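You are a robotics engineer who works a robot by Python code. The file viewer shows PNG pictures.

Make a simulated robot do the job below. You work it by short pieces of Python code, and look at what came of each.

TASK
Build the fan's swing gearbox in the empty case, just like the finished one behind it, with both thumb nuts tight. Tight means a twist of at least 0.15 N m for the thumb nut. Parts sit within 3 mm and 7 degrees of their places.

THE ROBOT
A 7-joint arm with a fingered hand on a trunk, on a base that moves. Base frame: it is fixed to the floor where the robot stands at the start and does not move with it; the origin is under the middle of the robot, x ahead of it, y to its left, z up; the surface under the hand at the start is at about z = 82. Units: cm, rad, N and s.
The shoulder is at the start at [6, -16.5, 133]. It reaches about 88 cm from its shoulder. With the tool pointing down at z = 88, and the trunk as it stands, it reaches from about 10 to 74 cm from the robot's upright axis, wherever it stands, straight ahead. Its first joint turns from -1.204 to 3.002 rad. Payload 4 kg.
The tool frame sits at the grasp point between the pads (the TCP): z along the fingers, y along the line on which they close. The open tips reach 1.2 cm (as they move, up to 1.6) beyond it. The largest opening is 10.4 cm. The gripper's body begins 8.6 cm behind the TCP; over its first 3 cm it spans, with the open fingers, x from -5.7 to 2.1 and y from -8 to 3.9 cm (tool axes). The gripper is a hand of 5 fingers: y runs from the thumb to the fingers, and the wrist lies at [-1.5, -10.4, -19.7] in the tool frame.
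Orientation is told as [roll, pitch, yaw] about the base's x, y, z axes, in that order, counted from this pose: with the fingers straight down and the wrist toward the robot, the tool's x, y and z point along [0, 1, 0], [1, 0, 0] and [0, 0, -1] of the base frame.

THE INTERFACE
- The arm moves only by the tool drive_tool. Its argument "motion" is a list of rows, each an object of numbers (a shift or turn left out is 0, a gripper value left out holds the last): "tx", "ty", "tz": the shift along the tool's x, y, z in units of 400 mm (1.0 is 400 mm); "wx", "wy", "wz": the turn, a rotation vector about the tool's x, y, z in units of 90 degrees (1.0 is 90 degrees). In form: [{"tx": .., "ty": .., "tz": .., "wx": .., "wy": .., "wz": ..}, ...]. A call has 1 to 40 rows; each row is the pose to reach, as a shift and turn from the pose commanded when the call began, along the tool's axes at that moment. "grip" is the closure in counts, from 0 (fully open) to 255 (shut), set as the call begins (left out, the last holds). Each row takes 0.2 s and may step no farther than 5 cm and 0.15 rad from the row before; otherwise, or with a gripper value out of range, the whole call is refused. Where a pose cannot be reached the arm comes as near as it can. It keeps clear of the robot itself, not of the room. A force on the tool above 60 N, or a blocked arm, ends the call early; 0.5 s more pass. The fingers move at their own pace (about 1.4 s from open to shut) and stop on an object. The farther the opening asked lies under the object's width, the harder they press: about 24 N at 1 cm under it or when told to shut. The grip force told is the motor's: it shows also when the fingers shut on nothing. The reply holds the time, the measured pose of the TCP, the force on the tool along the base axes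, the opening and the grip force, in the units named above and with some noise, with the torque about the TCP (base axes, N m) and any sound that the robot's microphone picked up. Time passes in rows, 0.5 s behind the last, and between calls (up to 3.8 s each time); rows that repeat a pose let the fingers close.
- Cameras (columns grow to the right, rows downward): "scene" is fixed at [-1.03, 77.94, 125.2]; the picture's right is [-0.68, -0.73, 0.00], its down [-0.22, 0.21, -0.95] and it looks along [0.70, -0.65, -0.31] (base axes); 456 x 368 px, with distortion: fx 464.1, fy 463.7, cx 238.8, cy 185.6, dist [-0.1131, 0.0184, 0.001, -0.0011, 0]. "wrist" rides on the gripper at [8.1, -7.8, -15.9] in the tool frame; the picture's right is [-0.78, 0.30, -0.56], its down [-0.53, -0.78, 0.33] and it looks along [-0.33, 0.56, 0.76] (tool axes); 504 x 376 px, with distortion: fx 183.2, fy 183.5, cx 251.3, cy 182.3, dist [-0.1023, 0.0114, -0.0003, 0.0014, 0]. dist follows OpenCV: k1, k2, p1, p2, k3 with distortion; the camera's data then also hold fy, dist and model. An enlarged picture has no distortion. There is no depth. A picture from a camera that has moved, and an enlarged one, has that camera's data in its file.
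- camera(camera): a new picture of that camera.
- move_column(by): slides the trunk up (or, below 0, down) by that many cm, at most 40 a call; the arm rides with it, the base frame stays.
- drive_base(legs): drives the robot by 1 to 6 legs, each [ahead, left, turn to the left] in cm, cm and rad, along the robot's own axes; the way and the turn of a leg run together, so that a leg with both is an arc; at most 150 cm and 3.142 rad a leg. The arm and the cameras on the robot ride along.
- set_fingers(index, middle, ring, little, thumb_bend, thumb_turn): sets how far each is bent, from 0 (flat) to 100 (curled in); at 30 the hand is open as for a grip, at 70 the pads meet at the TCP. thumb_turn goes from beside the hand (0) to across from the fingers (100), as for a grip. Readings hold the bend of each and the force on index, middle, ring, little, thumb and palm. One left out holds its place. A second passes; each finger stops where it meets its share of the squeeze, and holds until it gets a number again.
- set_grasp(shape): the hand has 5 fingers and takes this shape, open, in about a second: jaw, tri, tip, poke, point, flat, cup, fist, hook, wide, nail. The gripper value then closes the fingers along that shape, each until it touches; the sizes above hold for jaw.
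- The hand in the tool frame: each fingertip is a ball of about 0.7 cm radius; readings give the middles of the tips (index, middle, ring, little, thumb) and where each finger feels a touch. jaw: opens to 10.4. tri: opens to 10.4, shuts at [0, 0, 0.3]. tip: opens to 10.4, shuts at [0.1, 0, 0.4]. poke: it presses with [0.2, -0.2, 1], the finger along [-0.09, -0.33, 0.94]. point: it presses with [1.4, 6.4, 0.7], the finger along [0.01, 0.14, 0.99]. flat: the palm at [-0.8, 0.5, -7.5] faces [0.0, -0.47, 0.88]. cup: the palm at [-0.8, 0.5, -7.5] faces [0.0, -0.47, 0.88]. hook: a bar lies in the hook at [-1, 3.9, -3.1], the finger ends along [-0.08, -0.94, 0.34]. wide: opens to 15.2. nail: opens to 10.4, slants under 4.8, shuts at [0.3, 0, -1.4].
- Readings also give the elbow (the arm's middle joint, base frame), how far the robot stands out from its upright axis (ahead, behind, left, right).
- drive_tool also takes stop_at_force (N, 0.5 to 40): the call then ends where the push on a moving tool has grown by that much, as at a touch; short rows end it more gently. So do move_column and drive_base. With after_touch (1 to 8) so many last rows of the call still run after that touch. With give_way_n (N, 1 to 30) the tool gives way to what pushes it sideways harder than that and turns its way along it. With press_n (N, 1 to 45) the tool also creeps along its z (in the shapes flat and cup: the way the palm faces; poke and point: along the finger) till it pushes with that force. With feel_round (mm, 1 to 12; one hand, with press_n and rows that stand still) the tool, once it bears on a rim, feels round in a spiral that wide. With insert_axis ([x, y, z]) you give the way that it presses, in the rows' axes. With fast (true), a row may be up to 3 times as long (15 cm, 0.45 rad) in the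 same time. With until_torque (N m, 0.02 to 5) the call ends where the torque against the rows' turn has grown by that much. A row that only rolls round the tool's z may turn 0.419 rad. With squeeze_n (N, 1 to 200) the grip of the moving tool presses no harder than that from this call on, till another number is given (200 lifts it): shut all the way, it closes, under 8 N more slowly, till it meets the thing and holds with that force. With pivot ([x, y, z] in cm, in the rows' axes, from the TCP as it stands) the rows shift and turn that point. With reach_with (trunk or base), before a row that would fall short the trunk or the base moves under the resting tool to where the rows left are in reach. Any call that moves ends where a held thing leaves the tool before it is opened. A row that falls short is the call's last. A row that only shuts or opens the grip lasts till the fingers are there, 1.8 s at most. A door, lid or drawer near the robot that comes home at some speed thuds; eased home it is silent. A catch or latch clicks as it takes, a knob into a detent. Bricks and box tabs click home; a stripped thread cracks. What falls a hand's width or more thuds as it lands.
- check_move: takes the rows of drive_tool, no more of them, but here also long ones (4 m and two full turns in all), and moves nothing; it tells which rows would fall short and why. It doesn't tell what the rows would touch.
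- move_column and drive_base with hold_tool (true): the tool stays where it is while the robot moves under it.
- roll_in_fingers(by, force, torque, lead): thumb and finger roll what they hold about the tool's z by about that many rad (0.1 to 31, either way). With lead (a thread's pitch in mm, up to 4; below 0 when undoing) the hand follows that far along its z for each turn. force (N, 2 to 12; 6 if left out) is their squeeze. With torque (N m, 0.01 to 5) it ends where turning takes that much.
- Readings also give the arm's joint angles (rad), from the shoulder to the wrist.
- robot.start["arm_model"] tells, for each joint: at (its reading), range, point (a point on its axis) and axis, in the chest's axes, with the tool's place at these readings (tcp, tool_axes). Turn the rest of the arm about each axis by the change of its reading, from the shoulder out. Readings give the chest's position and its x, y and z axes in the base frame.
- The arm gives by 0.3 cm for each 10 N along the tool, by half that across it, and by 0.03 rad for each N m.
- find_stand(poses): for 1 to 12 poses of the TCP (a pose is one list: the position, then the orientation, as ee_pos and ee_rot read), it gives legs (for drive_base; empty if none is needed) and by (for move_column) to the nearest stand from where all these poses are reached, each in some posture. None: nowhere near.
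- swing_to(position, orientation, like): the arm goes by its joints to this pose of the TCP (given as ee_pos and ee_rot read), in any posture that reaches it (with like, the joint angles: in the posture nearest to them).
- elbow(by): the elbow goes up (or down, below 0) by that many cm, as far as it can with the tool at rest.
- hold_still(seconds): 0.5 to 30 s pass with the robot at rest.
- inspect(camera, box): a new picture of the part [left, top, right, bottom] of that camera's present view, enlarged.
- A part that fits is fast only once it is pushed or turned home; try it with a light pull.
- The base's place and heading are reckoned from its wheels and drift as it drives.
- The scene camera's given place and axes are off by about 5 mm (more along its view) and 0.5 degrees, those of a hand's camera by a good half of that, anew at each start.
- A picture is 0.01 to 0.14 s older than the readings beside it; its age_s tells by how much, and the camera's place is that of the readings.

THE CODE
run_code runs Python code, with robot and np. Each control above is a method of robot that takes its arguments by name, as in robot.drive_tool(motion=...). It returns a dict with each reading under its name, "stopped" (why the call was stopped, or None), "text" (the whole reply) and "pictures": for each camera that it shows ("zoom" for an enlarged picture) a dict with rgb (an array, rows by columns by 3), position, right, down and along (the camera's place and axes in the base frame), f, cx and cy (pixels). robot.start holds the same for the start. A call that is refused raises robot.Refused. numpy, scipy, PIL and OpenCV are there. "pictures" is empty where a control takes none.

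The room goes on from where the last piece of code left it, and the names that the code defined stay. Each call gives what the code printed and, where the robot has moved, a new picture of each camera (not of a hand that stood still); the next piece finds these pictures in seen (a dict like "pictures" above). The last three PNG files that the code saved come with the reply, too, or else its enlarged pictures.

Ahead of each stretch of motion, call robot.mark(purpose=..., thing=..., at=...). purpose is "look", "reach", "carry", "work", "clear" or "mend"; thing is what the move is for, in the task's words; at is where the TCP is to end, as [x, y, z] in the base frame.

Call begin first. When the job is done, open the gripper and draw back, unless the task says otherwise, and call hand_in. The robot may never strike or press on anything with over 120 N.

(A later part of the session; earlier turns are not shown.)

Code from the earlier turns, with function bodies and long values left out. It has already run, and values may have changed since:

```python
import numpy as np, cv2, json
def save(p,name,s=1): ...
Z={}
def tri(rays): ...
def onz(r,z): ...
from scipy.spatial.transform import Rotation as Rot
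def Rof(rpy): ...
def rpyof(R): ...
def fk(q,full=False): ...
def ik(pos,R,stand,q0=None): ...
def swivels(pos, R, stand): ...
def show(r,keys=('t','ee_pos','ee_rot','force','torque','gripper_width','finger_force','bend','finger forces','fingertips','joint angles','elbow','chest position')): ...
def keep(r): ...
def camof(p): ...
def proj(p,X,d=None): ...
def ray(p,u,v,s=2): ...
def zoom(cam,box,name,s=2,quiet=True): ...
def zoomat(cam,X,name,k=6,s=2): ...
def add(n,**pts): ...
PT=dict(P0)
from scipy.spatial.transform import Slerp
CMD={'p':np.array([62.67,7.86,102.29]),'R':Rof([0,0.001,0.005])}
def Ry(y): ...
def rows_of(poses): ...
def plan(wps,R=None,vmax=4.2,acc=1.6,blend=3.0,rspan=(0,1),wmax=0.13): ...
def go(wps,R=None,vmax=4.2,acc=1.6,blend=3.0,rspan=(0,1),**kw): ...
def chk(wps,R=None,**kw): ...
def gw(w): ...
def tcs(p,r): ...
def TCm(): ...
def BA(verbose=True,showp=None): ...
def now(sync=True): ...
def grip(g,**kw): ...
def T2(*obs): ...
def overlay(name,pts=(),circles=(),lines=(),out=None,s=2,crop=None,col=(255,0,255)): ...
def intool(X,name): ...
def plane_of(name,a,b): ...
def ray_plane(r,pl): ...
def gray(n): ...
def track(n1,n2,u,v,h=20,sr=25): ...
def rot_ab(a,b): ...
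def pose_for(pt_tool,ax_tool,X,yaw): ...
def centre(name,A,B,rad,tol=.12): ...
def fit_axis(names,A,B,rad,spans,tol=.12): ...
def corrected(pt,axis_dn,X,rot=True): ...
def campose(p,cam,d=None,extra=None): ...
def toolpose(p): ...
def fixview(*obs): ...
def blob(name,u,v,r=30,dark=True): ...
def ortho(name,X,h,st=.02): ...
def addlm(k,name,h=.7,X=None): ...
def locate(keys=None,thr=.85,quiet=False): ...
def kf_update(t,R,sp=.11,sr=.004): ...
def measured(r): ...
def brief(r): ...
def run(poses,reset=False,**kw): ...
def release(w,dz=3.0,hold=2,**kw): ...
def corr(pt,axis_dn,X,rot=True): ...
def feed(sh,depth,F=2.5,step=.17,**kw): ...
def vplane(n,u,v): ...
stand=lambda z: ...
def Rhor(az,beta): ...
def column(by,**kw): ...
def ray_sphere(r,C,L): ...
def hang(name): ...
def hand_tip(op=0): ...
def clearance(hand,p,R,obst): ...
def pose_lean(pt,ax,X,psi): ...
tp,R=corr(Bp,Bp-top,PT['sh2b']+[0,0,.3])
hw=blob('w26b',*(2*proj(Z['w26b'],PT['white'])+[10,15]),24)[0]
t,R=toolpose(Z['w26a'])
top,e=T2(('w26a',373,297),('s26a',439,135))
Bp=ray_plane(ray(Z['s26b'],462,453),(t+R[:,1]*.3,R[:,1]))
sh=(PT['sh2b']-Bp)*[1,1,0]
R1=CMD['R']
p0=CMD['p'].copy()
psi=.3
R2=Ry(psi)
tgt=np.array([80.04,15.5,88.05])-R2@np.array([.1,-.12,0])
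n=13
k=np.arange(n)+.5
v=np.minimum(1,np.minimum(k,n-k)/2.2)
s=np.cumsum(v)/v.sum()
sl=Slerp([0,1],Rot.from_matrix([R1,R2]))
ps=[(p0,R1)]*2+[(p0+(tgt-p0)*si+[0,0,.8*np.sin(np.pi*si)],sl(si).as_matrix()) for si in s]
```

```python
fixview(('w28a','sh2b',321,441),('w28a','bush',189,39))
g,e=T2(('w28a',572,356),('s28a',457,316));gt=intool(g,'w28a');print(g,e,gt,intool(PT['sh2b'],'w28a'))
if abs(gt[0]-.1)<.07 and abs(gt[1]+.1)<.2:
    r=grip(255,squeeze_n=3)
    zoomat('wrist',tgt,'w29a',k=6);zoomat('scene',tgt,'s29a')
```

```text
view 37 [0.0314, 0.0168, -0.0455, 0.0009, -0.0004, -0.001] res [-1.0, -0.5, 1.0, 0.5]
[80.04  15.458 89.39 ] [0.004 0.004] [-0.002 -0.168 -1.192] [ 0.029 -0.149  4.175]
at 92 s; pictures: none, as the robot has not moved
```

```python
p0=CMD['p'].copy();R=CMD['R']
r=run([(p0-R[:,0]*.06-[0,0,.15],R),(p0-R[:,0]*.09-[0,0,.35],R)],grip=gw(2.2))
zoomat('wrist',tgt,'w29a',k=5);zoomat('scene',tgt,'s29a')
```

```text
aim [80.21 15.36 87.78] [0.  0.  0.3] | meas [80.17 15.38 87.82] [0.002 0.001 0.303] | cmd [80.21 15.36 87.78]
   t 92.9 F [0.2, -0.8, 0.5] T [-0.02, -0.01, 0.02] w 2.47 ff 1.4 [0.0, 0.0, 0.0, 0.0, 0.1, 0.0] cz 124.01 []
   tips [[0.02, 1.85, 0.39], [-0.89, -0.42, -4.81], [-2.52, -0.7, -5.63], [-3.55, -0.79, -6.24], [0.07, -1.87, 0.27]]
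at 93 s; pictures: scene, wrist, w29a.png, s29a.png
```

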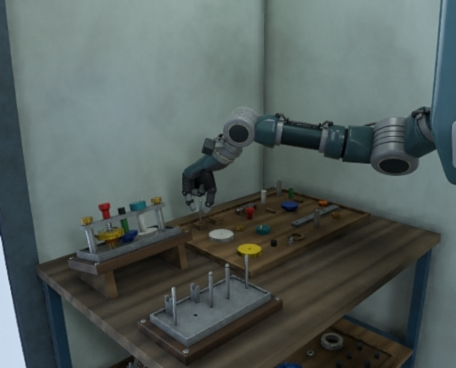

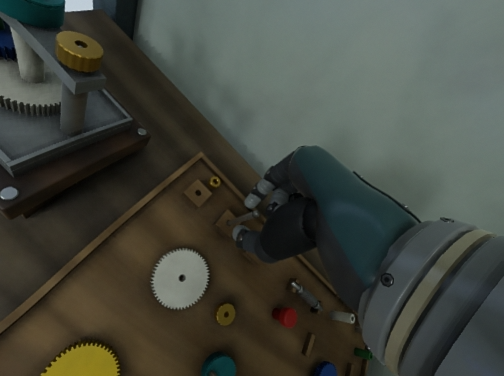

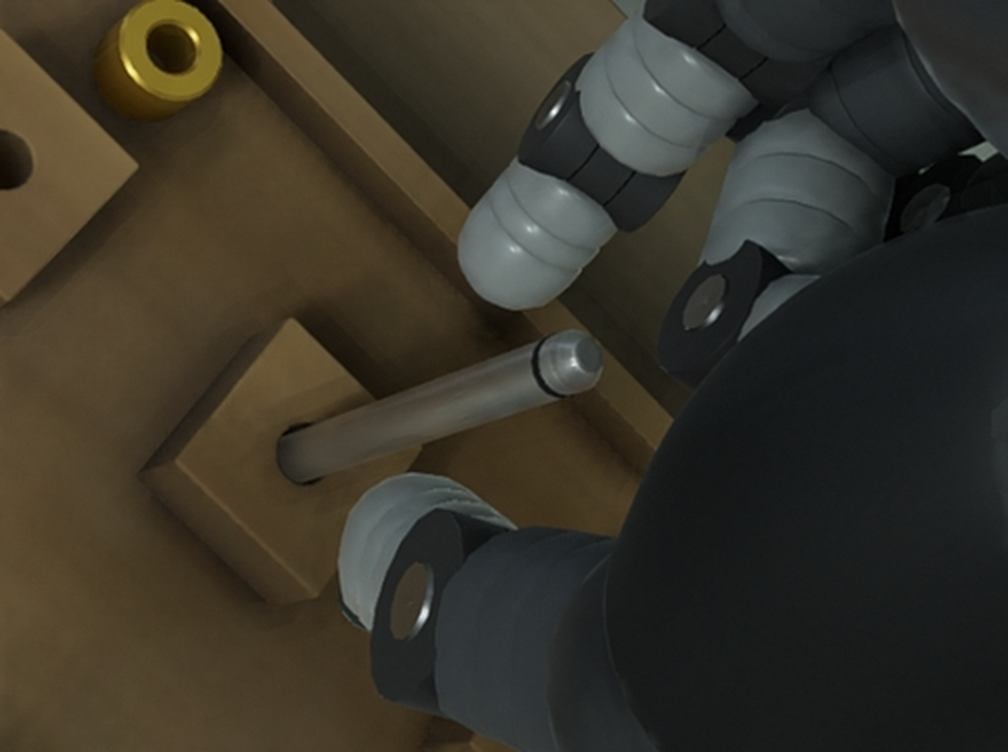

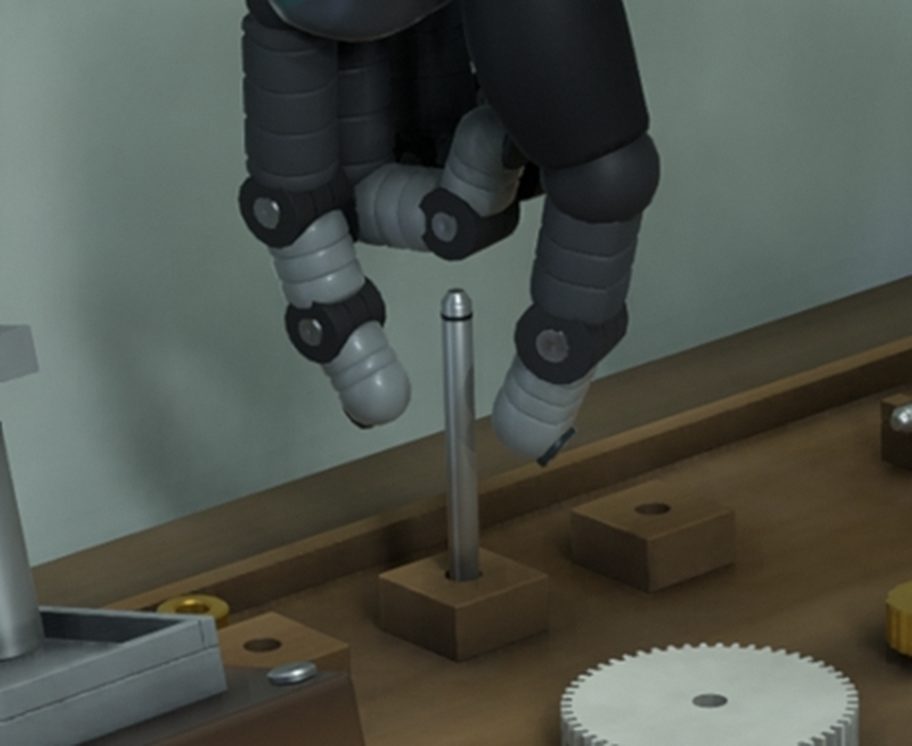

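```python
fixview(('w29a','sh2b',303,453),('w29a','bush',171,47))
g,e=T2(('w29a',558,366),('s29a',457,316));gt=intool(g,'w29a');print(g,e,gt,intool(PT['sh2b'],'w29a'))
if abs(gt[0]-.1)<.07 and abs(gt[1]+.1)<.2:
    r=grip(255,squeeze_n=3)
    zoomat('wrist',tgt,'w30a',k=5);zoomat('scene',tgt,'s30a')
```

```text
view 38 [0.1186, -0.021, 0.0332, -0.0005, -0.003, -0.0002] res [-0.2, -0.5, 0.5, 0.3]
[80.001 15.474 89.402] [0.008 0.008] [ 0.135 -0.18  -1.489] [ 0.141 -0.145  3.891]
aim [80.21 15.36 87.78] [0.  0.  0.3] | meas [80.21 15.36 87.78] [0.002 0.001 0.303] | cmd [80.21 15.36 87.78]
   t 94.7 F [-0.1, 0.4, 0.2] T [0.02, -0.01, 0.02] w 0.0 ff 3.6 [3.8, 0.1, 0.0, 0.1, 3.5, 0.1] cz 124.01 ['mean force: [0.25, -0.18, 0.2]', 'touch: [[0.21, 0.12, 0.54], -, -, -, [0.22, -0.43, 0.32]]']
   tips [[0.06, 0.59, 0.47], [-0.91, -0.41, -5.34], [-2.43, -0.77, -5.95], [-3.61, -0.76, -6.66], [-0.01, -1.01, 0.25]]
at 95 s; pictures: scene, wrist, w30a.png, s30a.png
```

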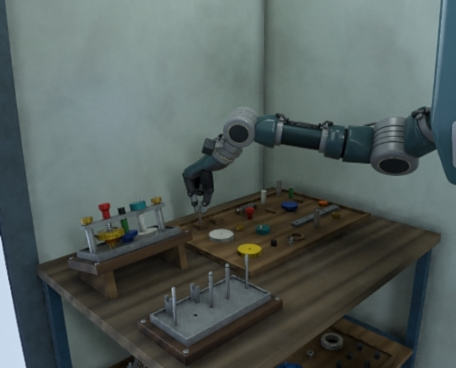

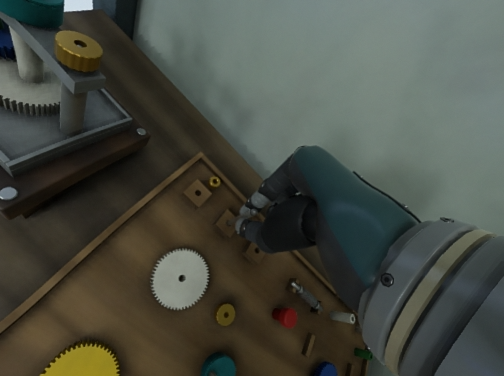

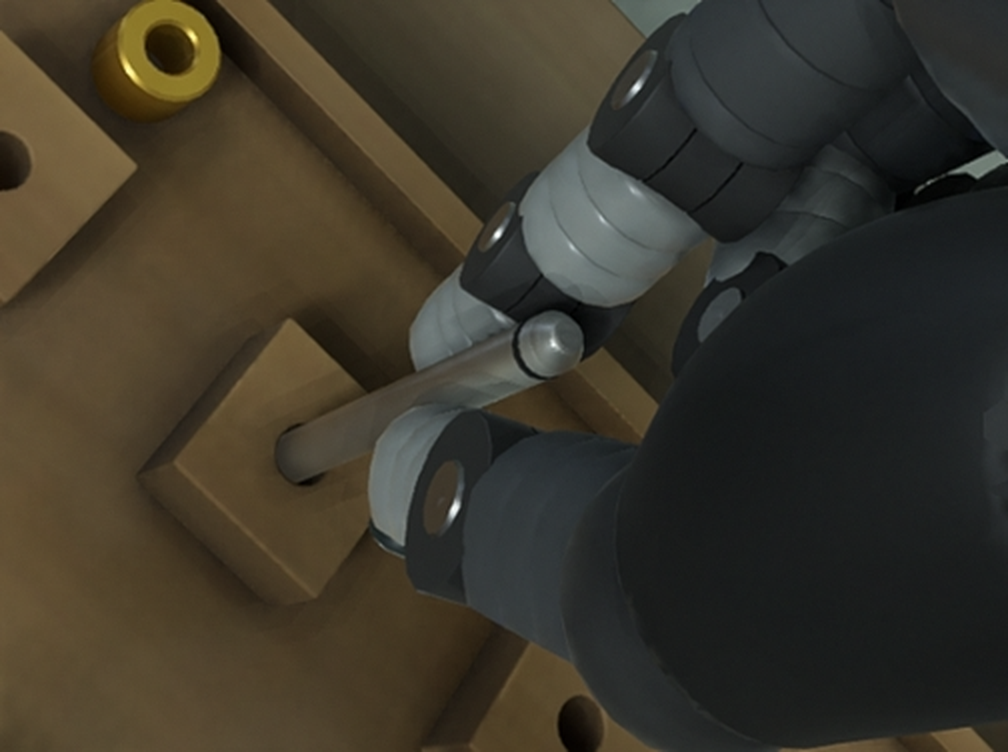

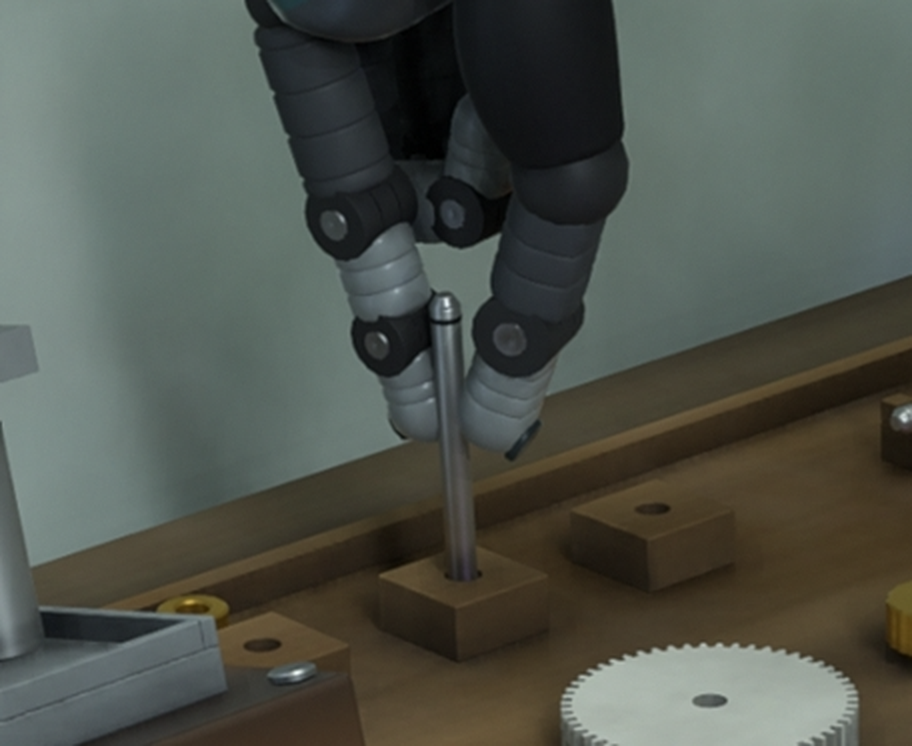

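```python
fixview(('w30a','sh2b',302,453),('w30a','bush',170,48))
g,e=T2(('w30a',540,349),('s30a',446,319));gt=intool(g,'w30a');bt=intool(PT['sh2b'],'w30a');print(g,e,gt,bt,gt+(bt-gt)*(.38-gt[2])/(bt[2]-gt[2]))
```

```text
view 39 [0.0987, -0.0144, 0.0678, -0.0003, -0.0031, -0.0003] res [-0.1, 0.1, 0.4, -0.4]
[80.002 15.727 89.399] [0.02 0.02] [ 0.388 -0.115 -1.49 ] [ 0.151 -0.159  3.887] [ 0.305 -0.13   0.38 ]
at 95 s; pictures: none, as the robot has not moved
```

```python
robot.mark(purpose='mend',thing='shaft',at=CMD['p'].tolist())
p0=CMD['p'].copy();R=CMD['R']
r=run([(p0,R)]*2+[(p0+R[:,0]*.05+[0,0,.15],R),(p0+R[:,0]*.09+[0,0,.3],R)],grip=gw(1.9))
zoomat('wrist',tgt,'w31a',k=5);zoomat('scene',tgt,'s31a')
```

```text
aim [80.18 15.44 88.08] [0.  0.  0.3] | meas [80.2  15.43 88.15] [0.001 0.001 0.303] | cmd [80.18 15.44 88.08]
   t 96.8 F [-0.2, -0.7, -1.4] T [0.0, 0.01, 0.03] w 1.65 ff 0.0 [0.0, 0.1, 0.0, 0.1, 0.0, 0.0] cz 124.01 []
   tips [[-0.07, 1.61, 0.34], [-0.89, -0.35, -4.81], [-2.38, -0.71, -5.55], [-3.61, -0.75, -6.22], [-0.06, -1.83, 0.3]]
at 97 s; pictures: scene, wrist, w31a.png, s31a.png
```

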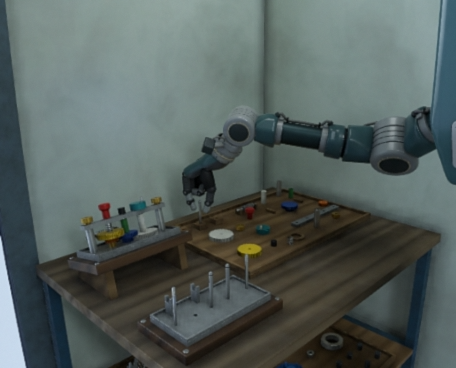

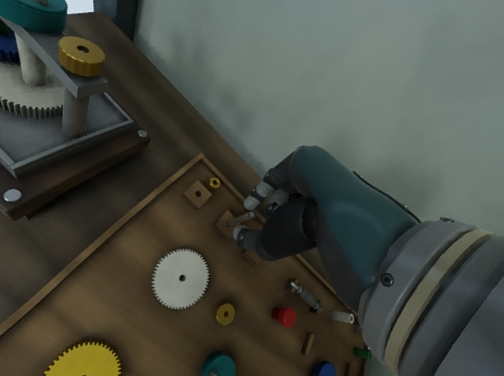

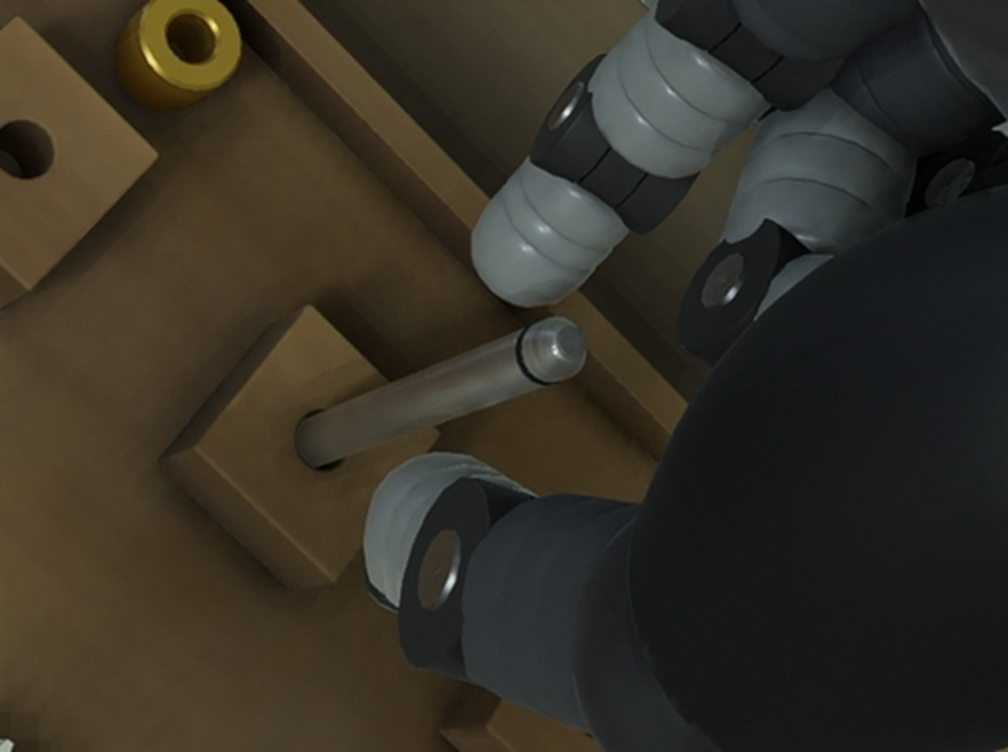

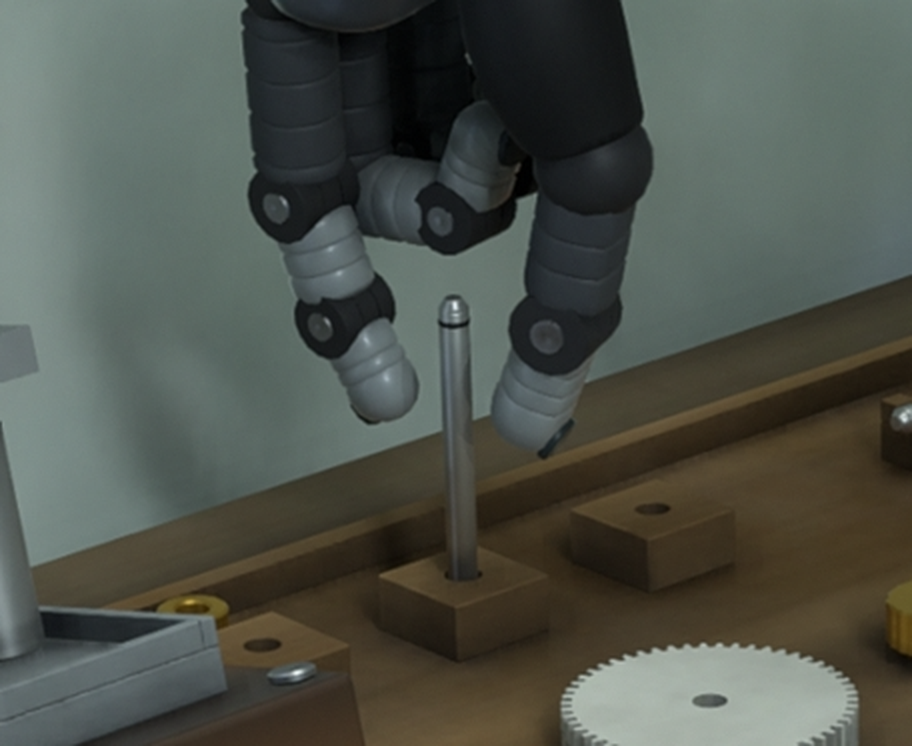

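```python
zoomat('wrist',tgt,'w31b',k=5);zoomat('scene',tgt,'s31b')
print(track('w31a','w31b',552,350,sr=45),track('s31a','s31b',454,315,h=12,sr=35))
```

```text
[552.   349.98  -0.    -0.02   1.  ] [454. 315.  -0.   0.   1.]
at 97 s; pictures: w31b.png, s31b.png
```

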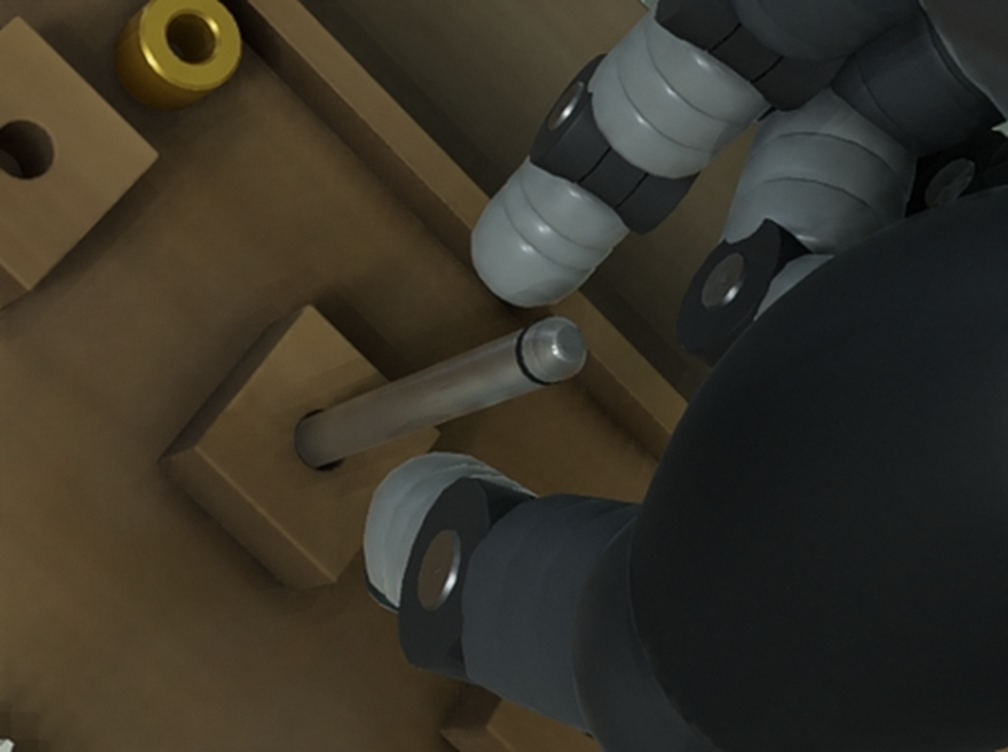

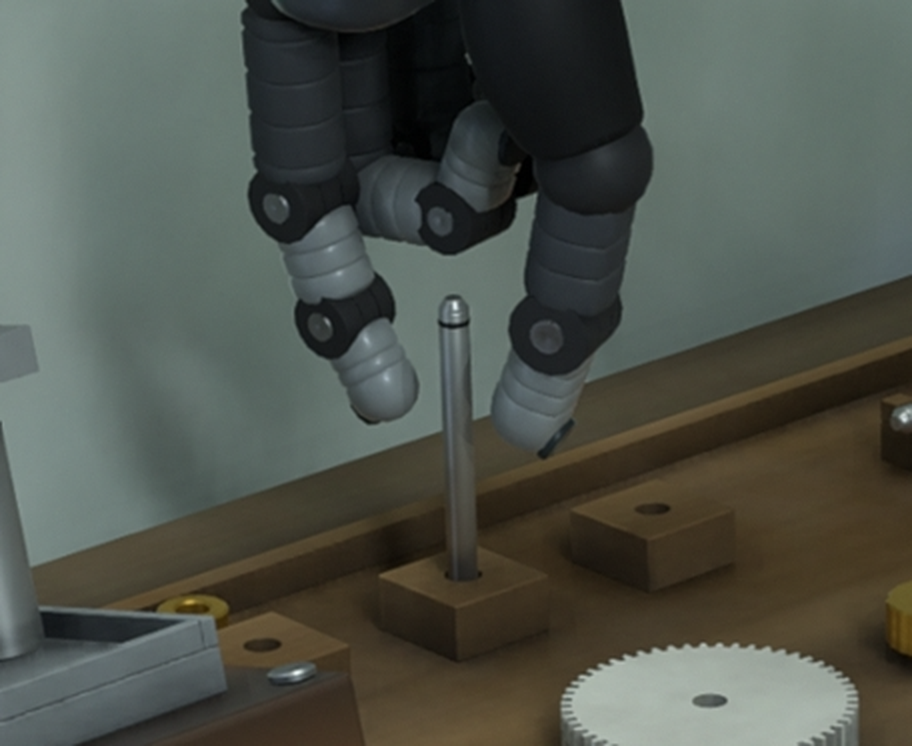

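```python
fixview(('w31a','sh2b',322,440),('w31a','bush',191,38))
g,e=T2(('w31a',541,353),('s31a',454,323));gt=intool(g,'w31a');bt=intool(PT['sh2b'],'w31a');at=gt+(bt-gt)*(.38-gt[2])/(bt[2]-gt[2]);print(g,e,gt,bt,at)
p0=CMD['p'].copy();R=CMD['R'];d=R@np.array([at[0]-.03,at[1]+.15,0]);print(d)
r=run([(p0+d*.6+[0,0,.06],R),(p0+d+[0,0,.12],R)])
zoomat('wrist',tgt,'w32a',k=5);zoomat('scene',tgt,'s32a')
```

```text
view 40 [-0.0227, 0.0549, -0.035, 0.0017, 0.0007, -0.0003] res [-0.7, -0.0, 0.5, -0.0]
[79.767 15.746 89.386] [0.005 0.005] [ 0.368 -0.348 -1.253] [ 0.041 -0.159  4.11 ] [ 0.269 -0.29   0.38 ]
[-0.205  0.187  0.   ]
aim [79.98 15.63 88.2 ] [0.  0.  0.3] | meas [79.99 15.69 88.17] [0.002 0.001 0.303] | cmd [79.98 15.63 88.2 ]
   t 97.7 F [-0.1, 0.4, 0.0] T [-0.03, 0.04, -0.06] w 1.65 ff 0.1 [0.0, 0.0, 0.1, 0.0, 0.1, 0.0] cz 124.01 []
   tips [[-0.07, 1.61, 0.34], [-0.89, -0.35, -4.81], [-2.38, -0.71, -5.55], [-3.61, -0.75, -6.22], [-0.06, -1.83, 0.3]]
at 98 s; pictures: scene, wrist, w32a.png, s32a.png
```

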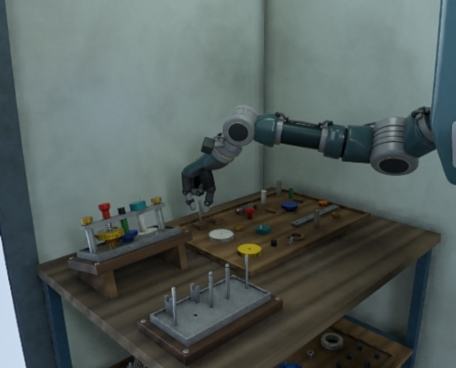

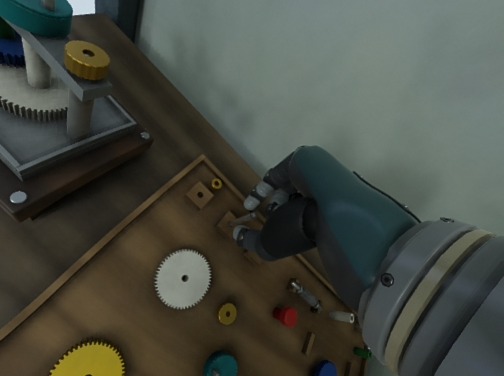

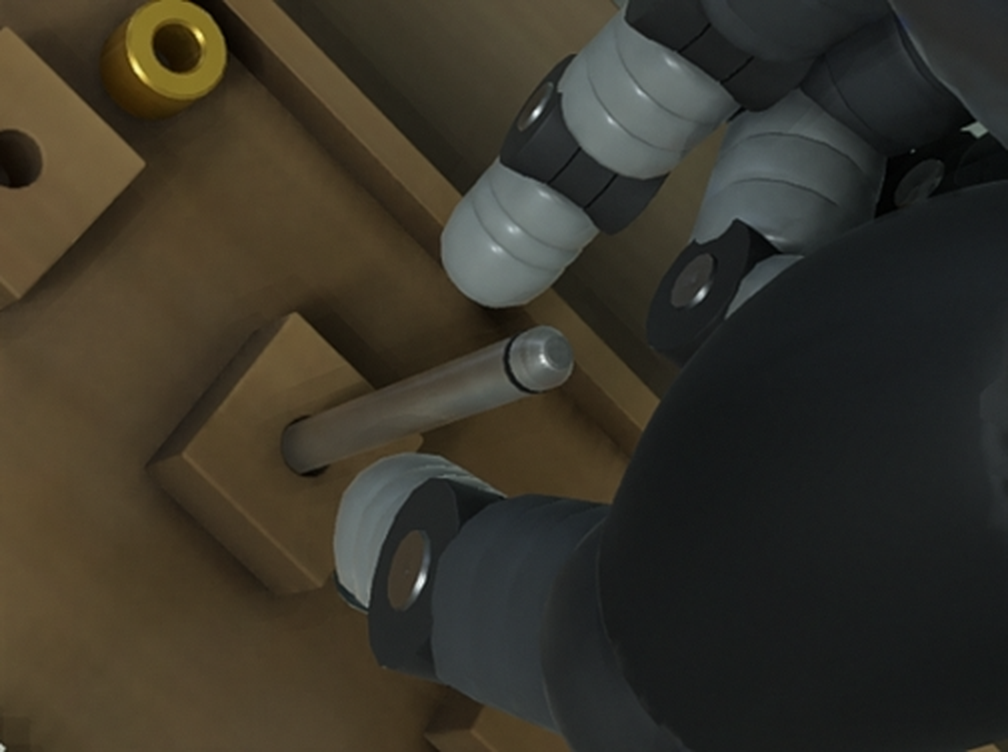

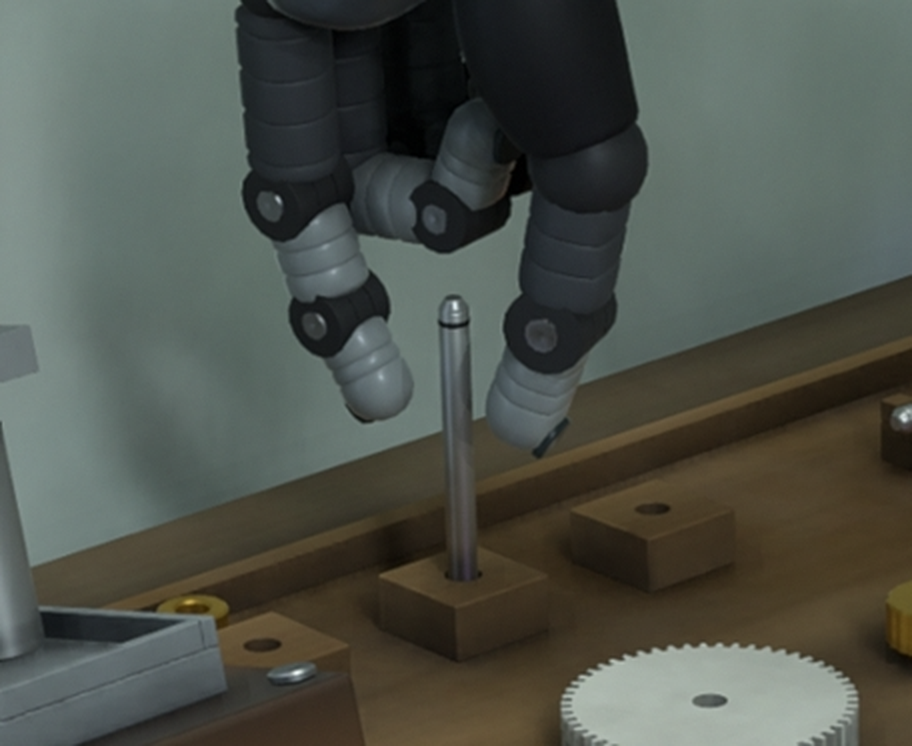

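```python
fixview(('w32a','sh2b',307,446),('w32a','bush',177,48))
g,e=T2(('w32a',530,362),('s32a',454,323));gt=intool(g,'w32a');bt=intool(PT['sh2b'],'w32a');at=gt+(bt-gt)*(.38-gt[2])/(bt[2]-gt[2]);print(g,e,gt,bt,at)
if abs(at[0]-.02)<.08:
    r=grip(255,squeeze_n=3)
    zoomat('wrist',tgt,'w33a',k=5);zoomat('scene',tgt,'s33a')
```

```text
view 41 [0.0339, 0.0083, 0.0465, 0.0002, -0.0014, 0.0001] res [0.1, 0.3, 0.0, -0.5]
[79.779 15.73  89.379] [0. 0.] [ 0.09  -0.267 -1.162] [-0.218 -0.092  4.194] [ 0.001 -0.217  0.38 ]
aim [79.98 15.63 88.2 ] [0.  0.  0.3] | meas [80.   15.68 88.16] [0.002 0.001 0.303] | cmd [79.98 15.63 88.2 ]
   t 98.8 F [-0.7, -0.1, 1.2] T [-0.04, -0.03, 0.02] w 0.0 ff 3.0 [4.6, 0.1, 0.0, 0.1, 4.5, 0.1] cz 124.0 ['mean force: [0.07, 0.08, 0.25]', 'touch: [[-0.04, 0.07, 0.42], -, -, -, [-0.1, -0.58, 0.34]]']
   tips [[0.2, 0.4, 0.35], [-0.86, -0.39, -4.98], [-2.52, -0.68, -5.73], [-3.64, -0.85, -6.36], [-0.04, -1.2, 0.38]]
at 99 s; pictures: scene, wrist, w33a.png, s33a.png
```

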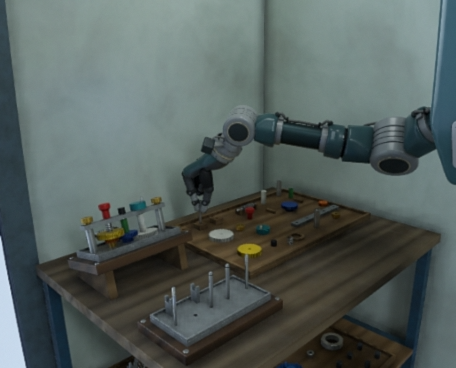

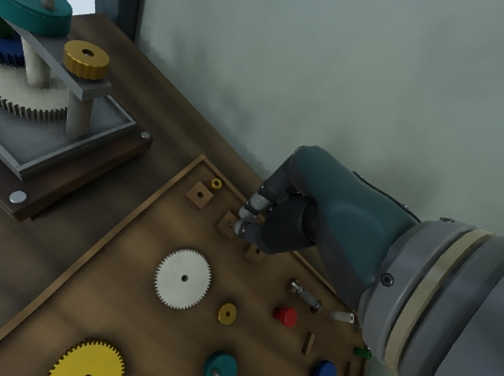

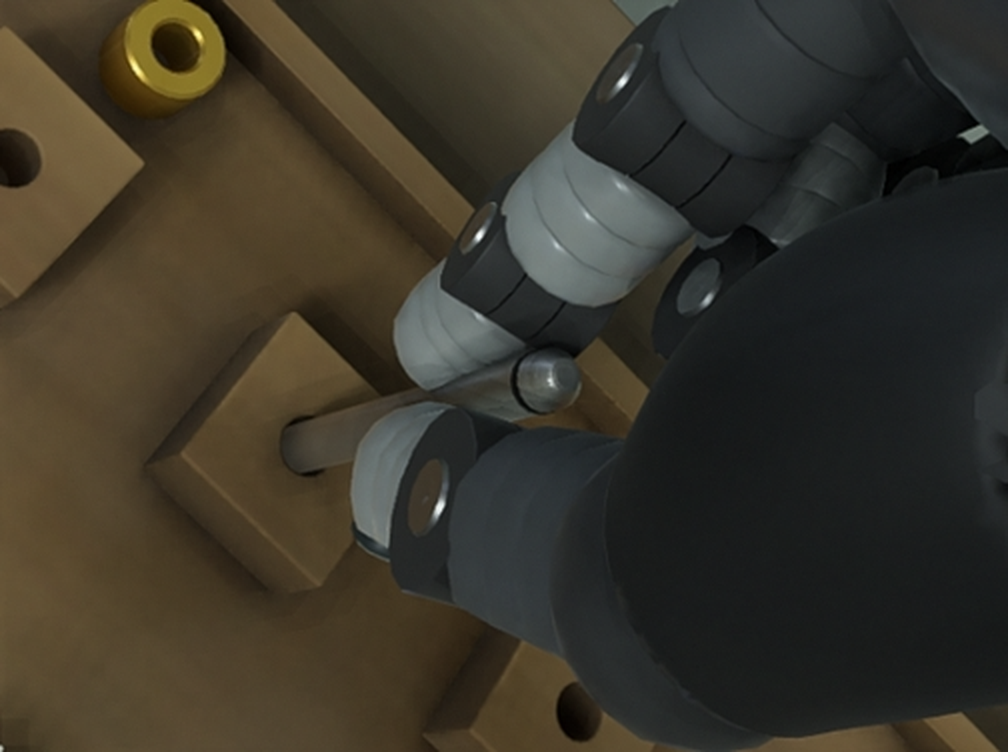

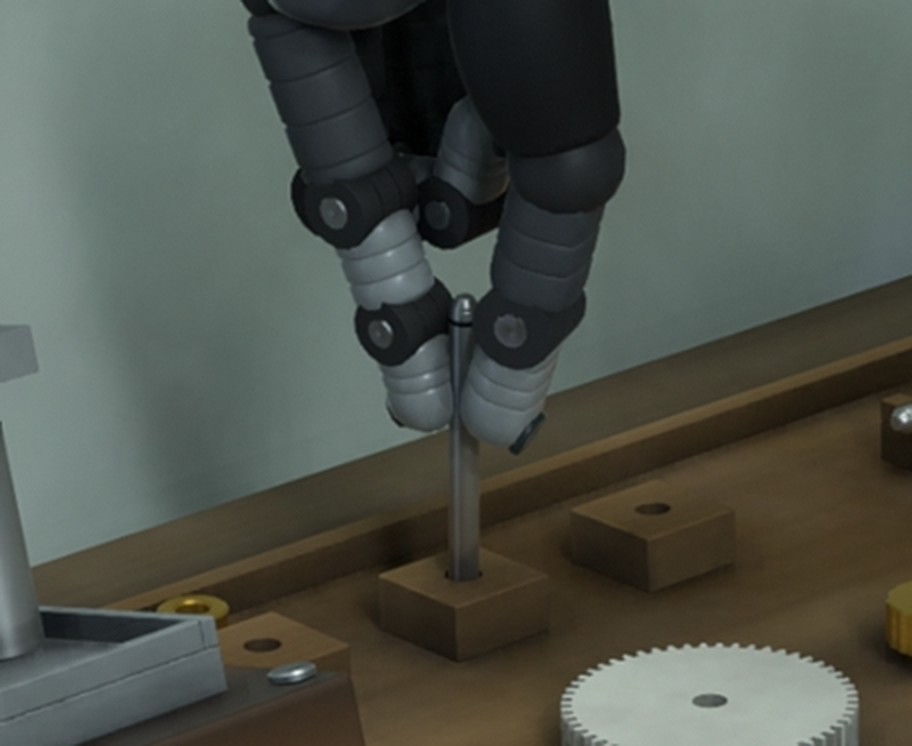

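```python
def meas_block(n,base,bush,gw_,gs_):
    fixview(('w'+n,'sh2b',*base),('w'+n,'bush',*bush))
    g,e=T2(('w'+n,*gw_),('s'+n,*gs_));gt=intool(g,'w'+n);bt=intool(PT['sh2b'],'w'+n);at=gt+(bt-gt)*(.38-gt[2])/(bt[2]-gt[2]);print(g,e,gt,bt,at);return at
meas_block('33a',(306,446),(176,48),(537,384),(462,321))
r=run([(CMD['p'].copy(),CMD['R'])]*3,grip=255,squeeze_n=2)
zoomat('wrist',tgt,'w34a',k=5);zoomat('scene',tgt,'s34a')
print(track('w33a','w34a',548,381,h=16),track('s33a','s34a',462,312,h=9))
```

```text
view 42 [0.0286, 0.0085, 0.0489, 0.0002, -0.0013, 0.0001] res [0.1, 0.4, 0.0, -0.6]
[79.69  15.56  89.398] [0.035 0.035] [-0.034 -0.411 -1.182] [-0.206 -0.099  4.194] [-0.084 -0.321  0.38 ]
aim [79.98 15.63 88.2 ] [0.  0.  0.3] | meas [80.   15.69 88.15] [0.002 0.001 0.303] | cmd [79.98 15.63 88.2 ]
   t 99.7 F [0.7, -0.1, -0.2] T [0.02, -0.04, -0.03] w 0.0 ff 2.1 [4.0, 0.0, 0.1, 0.1, 3.9, 0.0] cz 124.0 ['mean force: [-0.12, 0.13, 0.3]', 'touch: [[-0.03, -0.14, 0.35], -, -, -, [-0.04, -0.67, 0.31]]']
   tips [[0.2, 0.4, 0.35], [-0.85, -0.45, -5.23], [-2.57, -0.6, -6.05], [-3.69, -0.69, -6.67], [0.01, -1.23, 0.3]]
[547.45 384.59  -0.55   3.59   0.96] [464.03 312.33   2.03   0.33   0.98]
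at 100 s; pictures: scene, wrist, w34a.png, s34a.png
```

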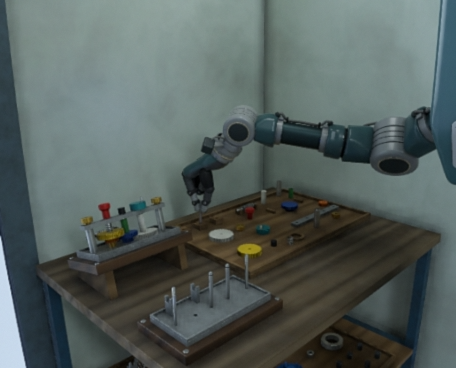

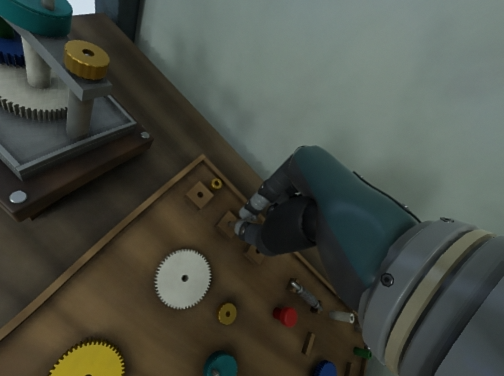

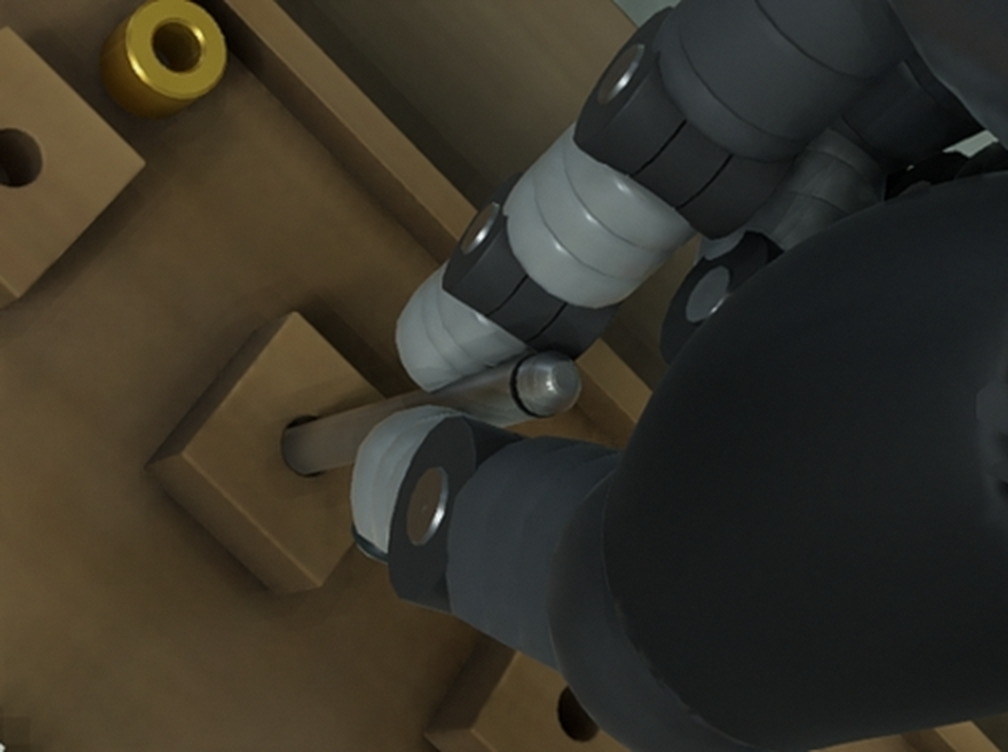

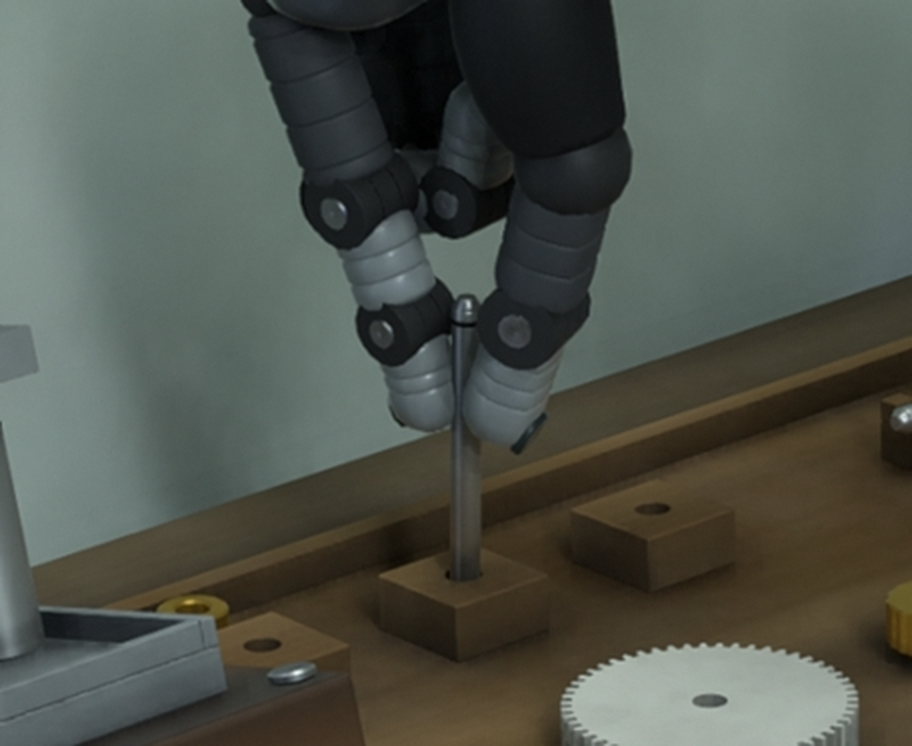

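```python
r=keep(robot.set_fingers(middle=74));brief(r);print(r['bend'])
zoomat('wrist',tgt,'w35a',k=5);zoomat('scene',tgt,'s35a')
```

```text
t 100.6 F [-0.3, 0.0, -0.1] T [0.02, -0.04, 0.0] w 0.24 ff 2.8 [2.6, 0.0, 0.1, 0.0, 2.5, 0.1] cz 124.0 ['mean force: [0.23, 0.16, -0.13]', 'touch: [[-0.01, -0.08, 0.37], -, -, -, [-0.05, -0.79, 0.22]]']
   tips [[0.17, 0.28, 0.38], [-0.93, -0.37, -5.02], [-2.48, -0.56, -5.87], [-3.69, -0.69, -6.67], [-0.03, -1.45, 0.42]]
[68.0, 95.0, 98.0, 99.0, 67.0, 100.0]
at 101 s; pictures: scene, wrist, w35a.png, s35a.png
```

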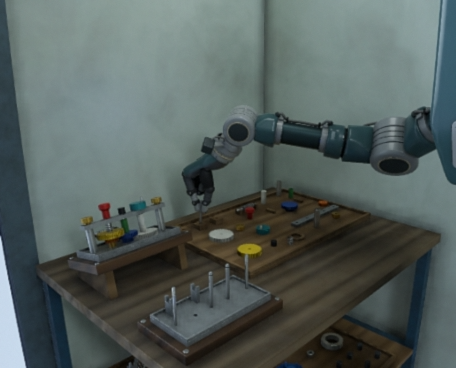

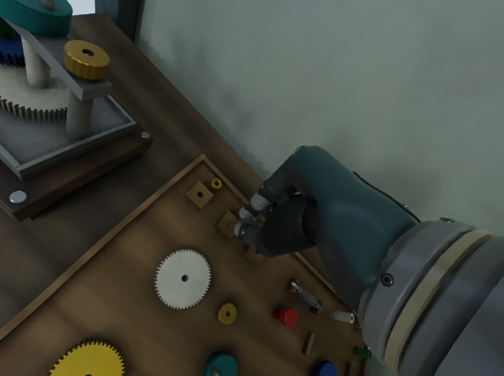

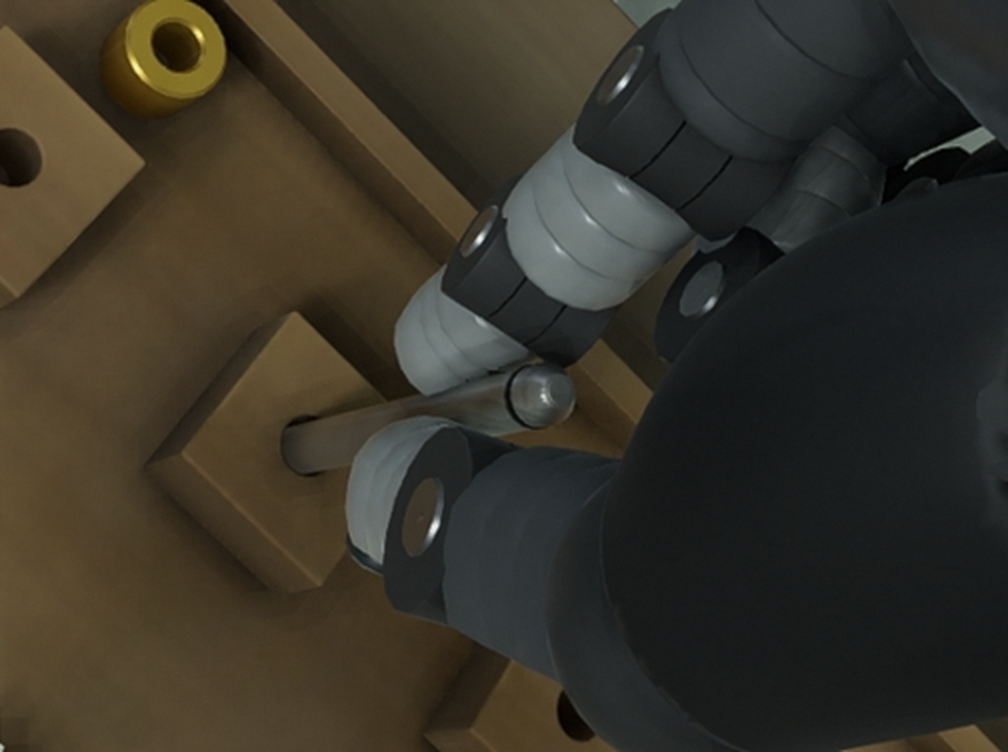

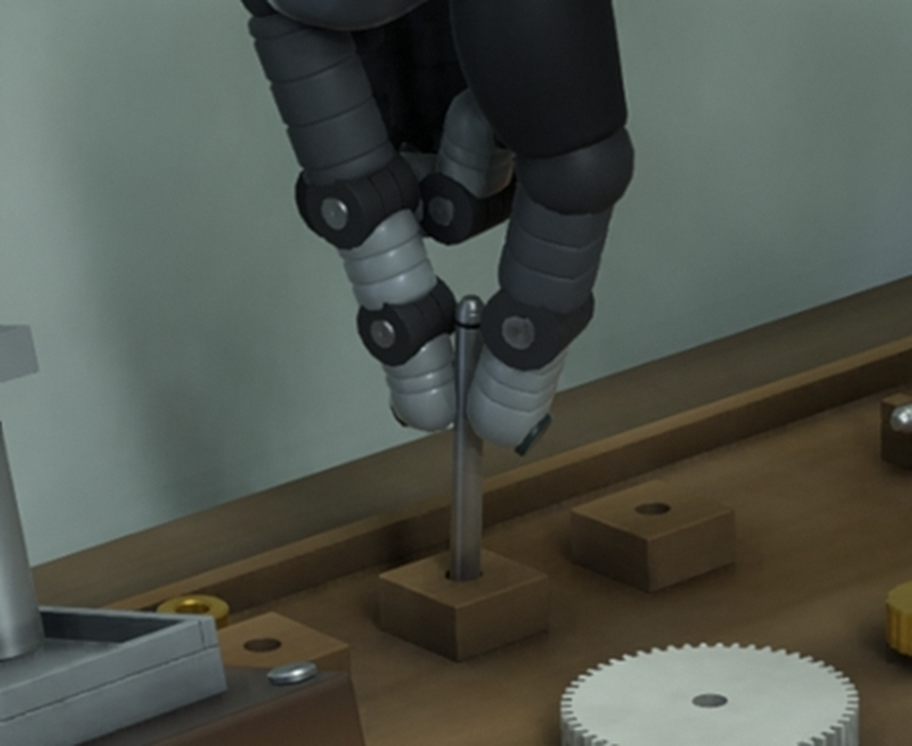

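```python
r=keep(robot.hold_still(seconds=1.0));brief(r);print(r['bend'])
zoomat('wrist',tgt,'w36a',k=5);zoomat('scene',tgt,'s36a')
```

```text
t 101.6 F [0.9, -0.8, -0.1] T [-0.02, 0.02, 0.01] w 0.24 ff 2.4 [2.6, 0.0, 0.1, 0.0, 2.5, 0.0] cz 124.01 ['mean force: [0.43, -0.04, 0.34]', 'touch: [[-0.05, -0.18, 0.41], -, -, -, [-0.07, -0.75, 0.32]]']
   tips [[0.17, 0.28, 0.38], [-0.92, -0.49, -4.89], [-2.48, -0.56, -5.87], [-3.69, -0.69, -6.67], [-0.02, -1.42, 0.35]]
[68.0, 94.0, 98.0, 99.0, 67.0, 100.0]
at 102 s; pictures: scene, wrist, w36a.png, s36a.png
```

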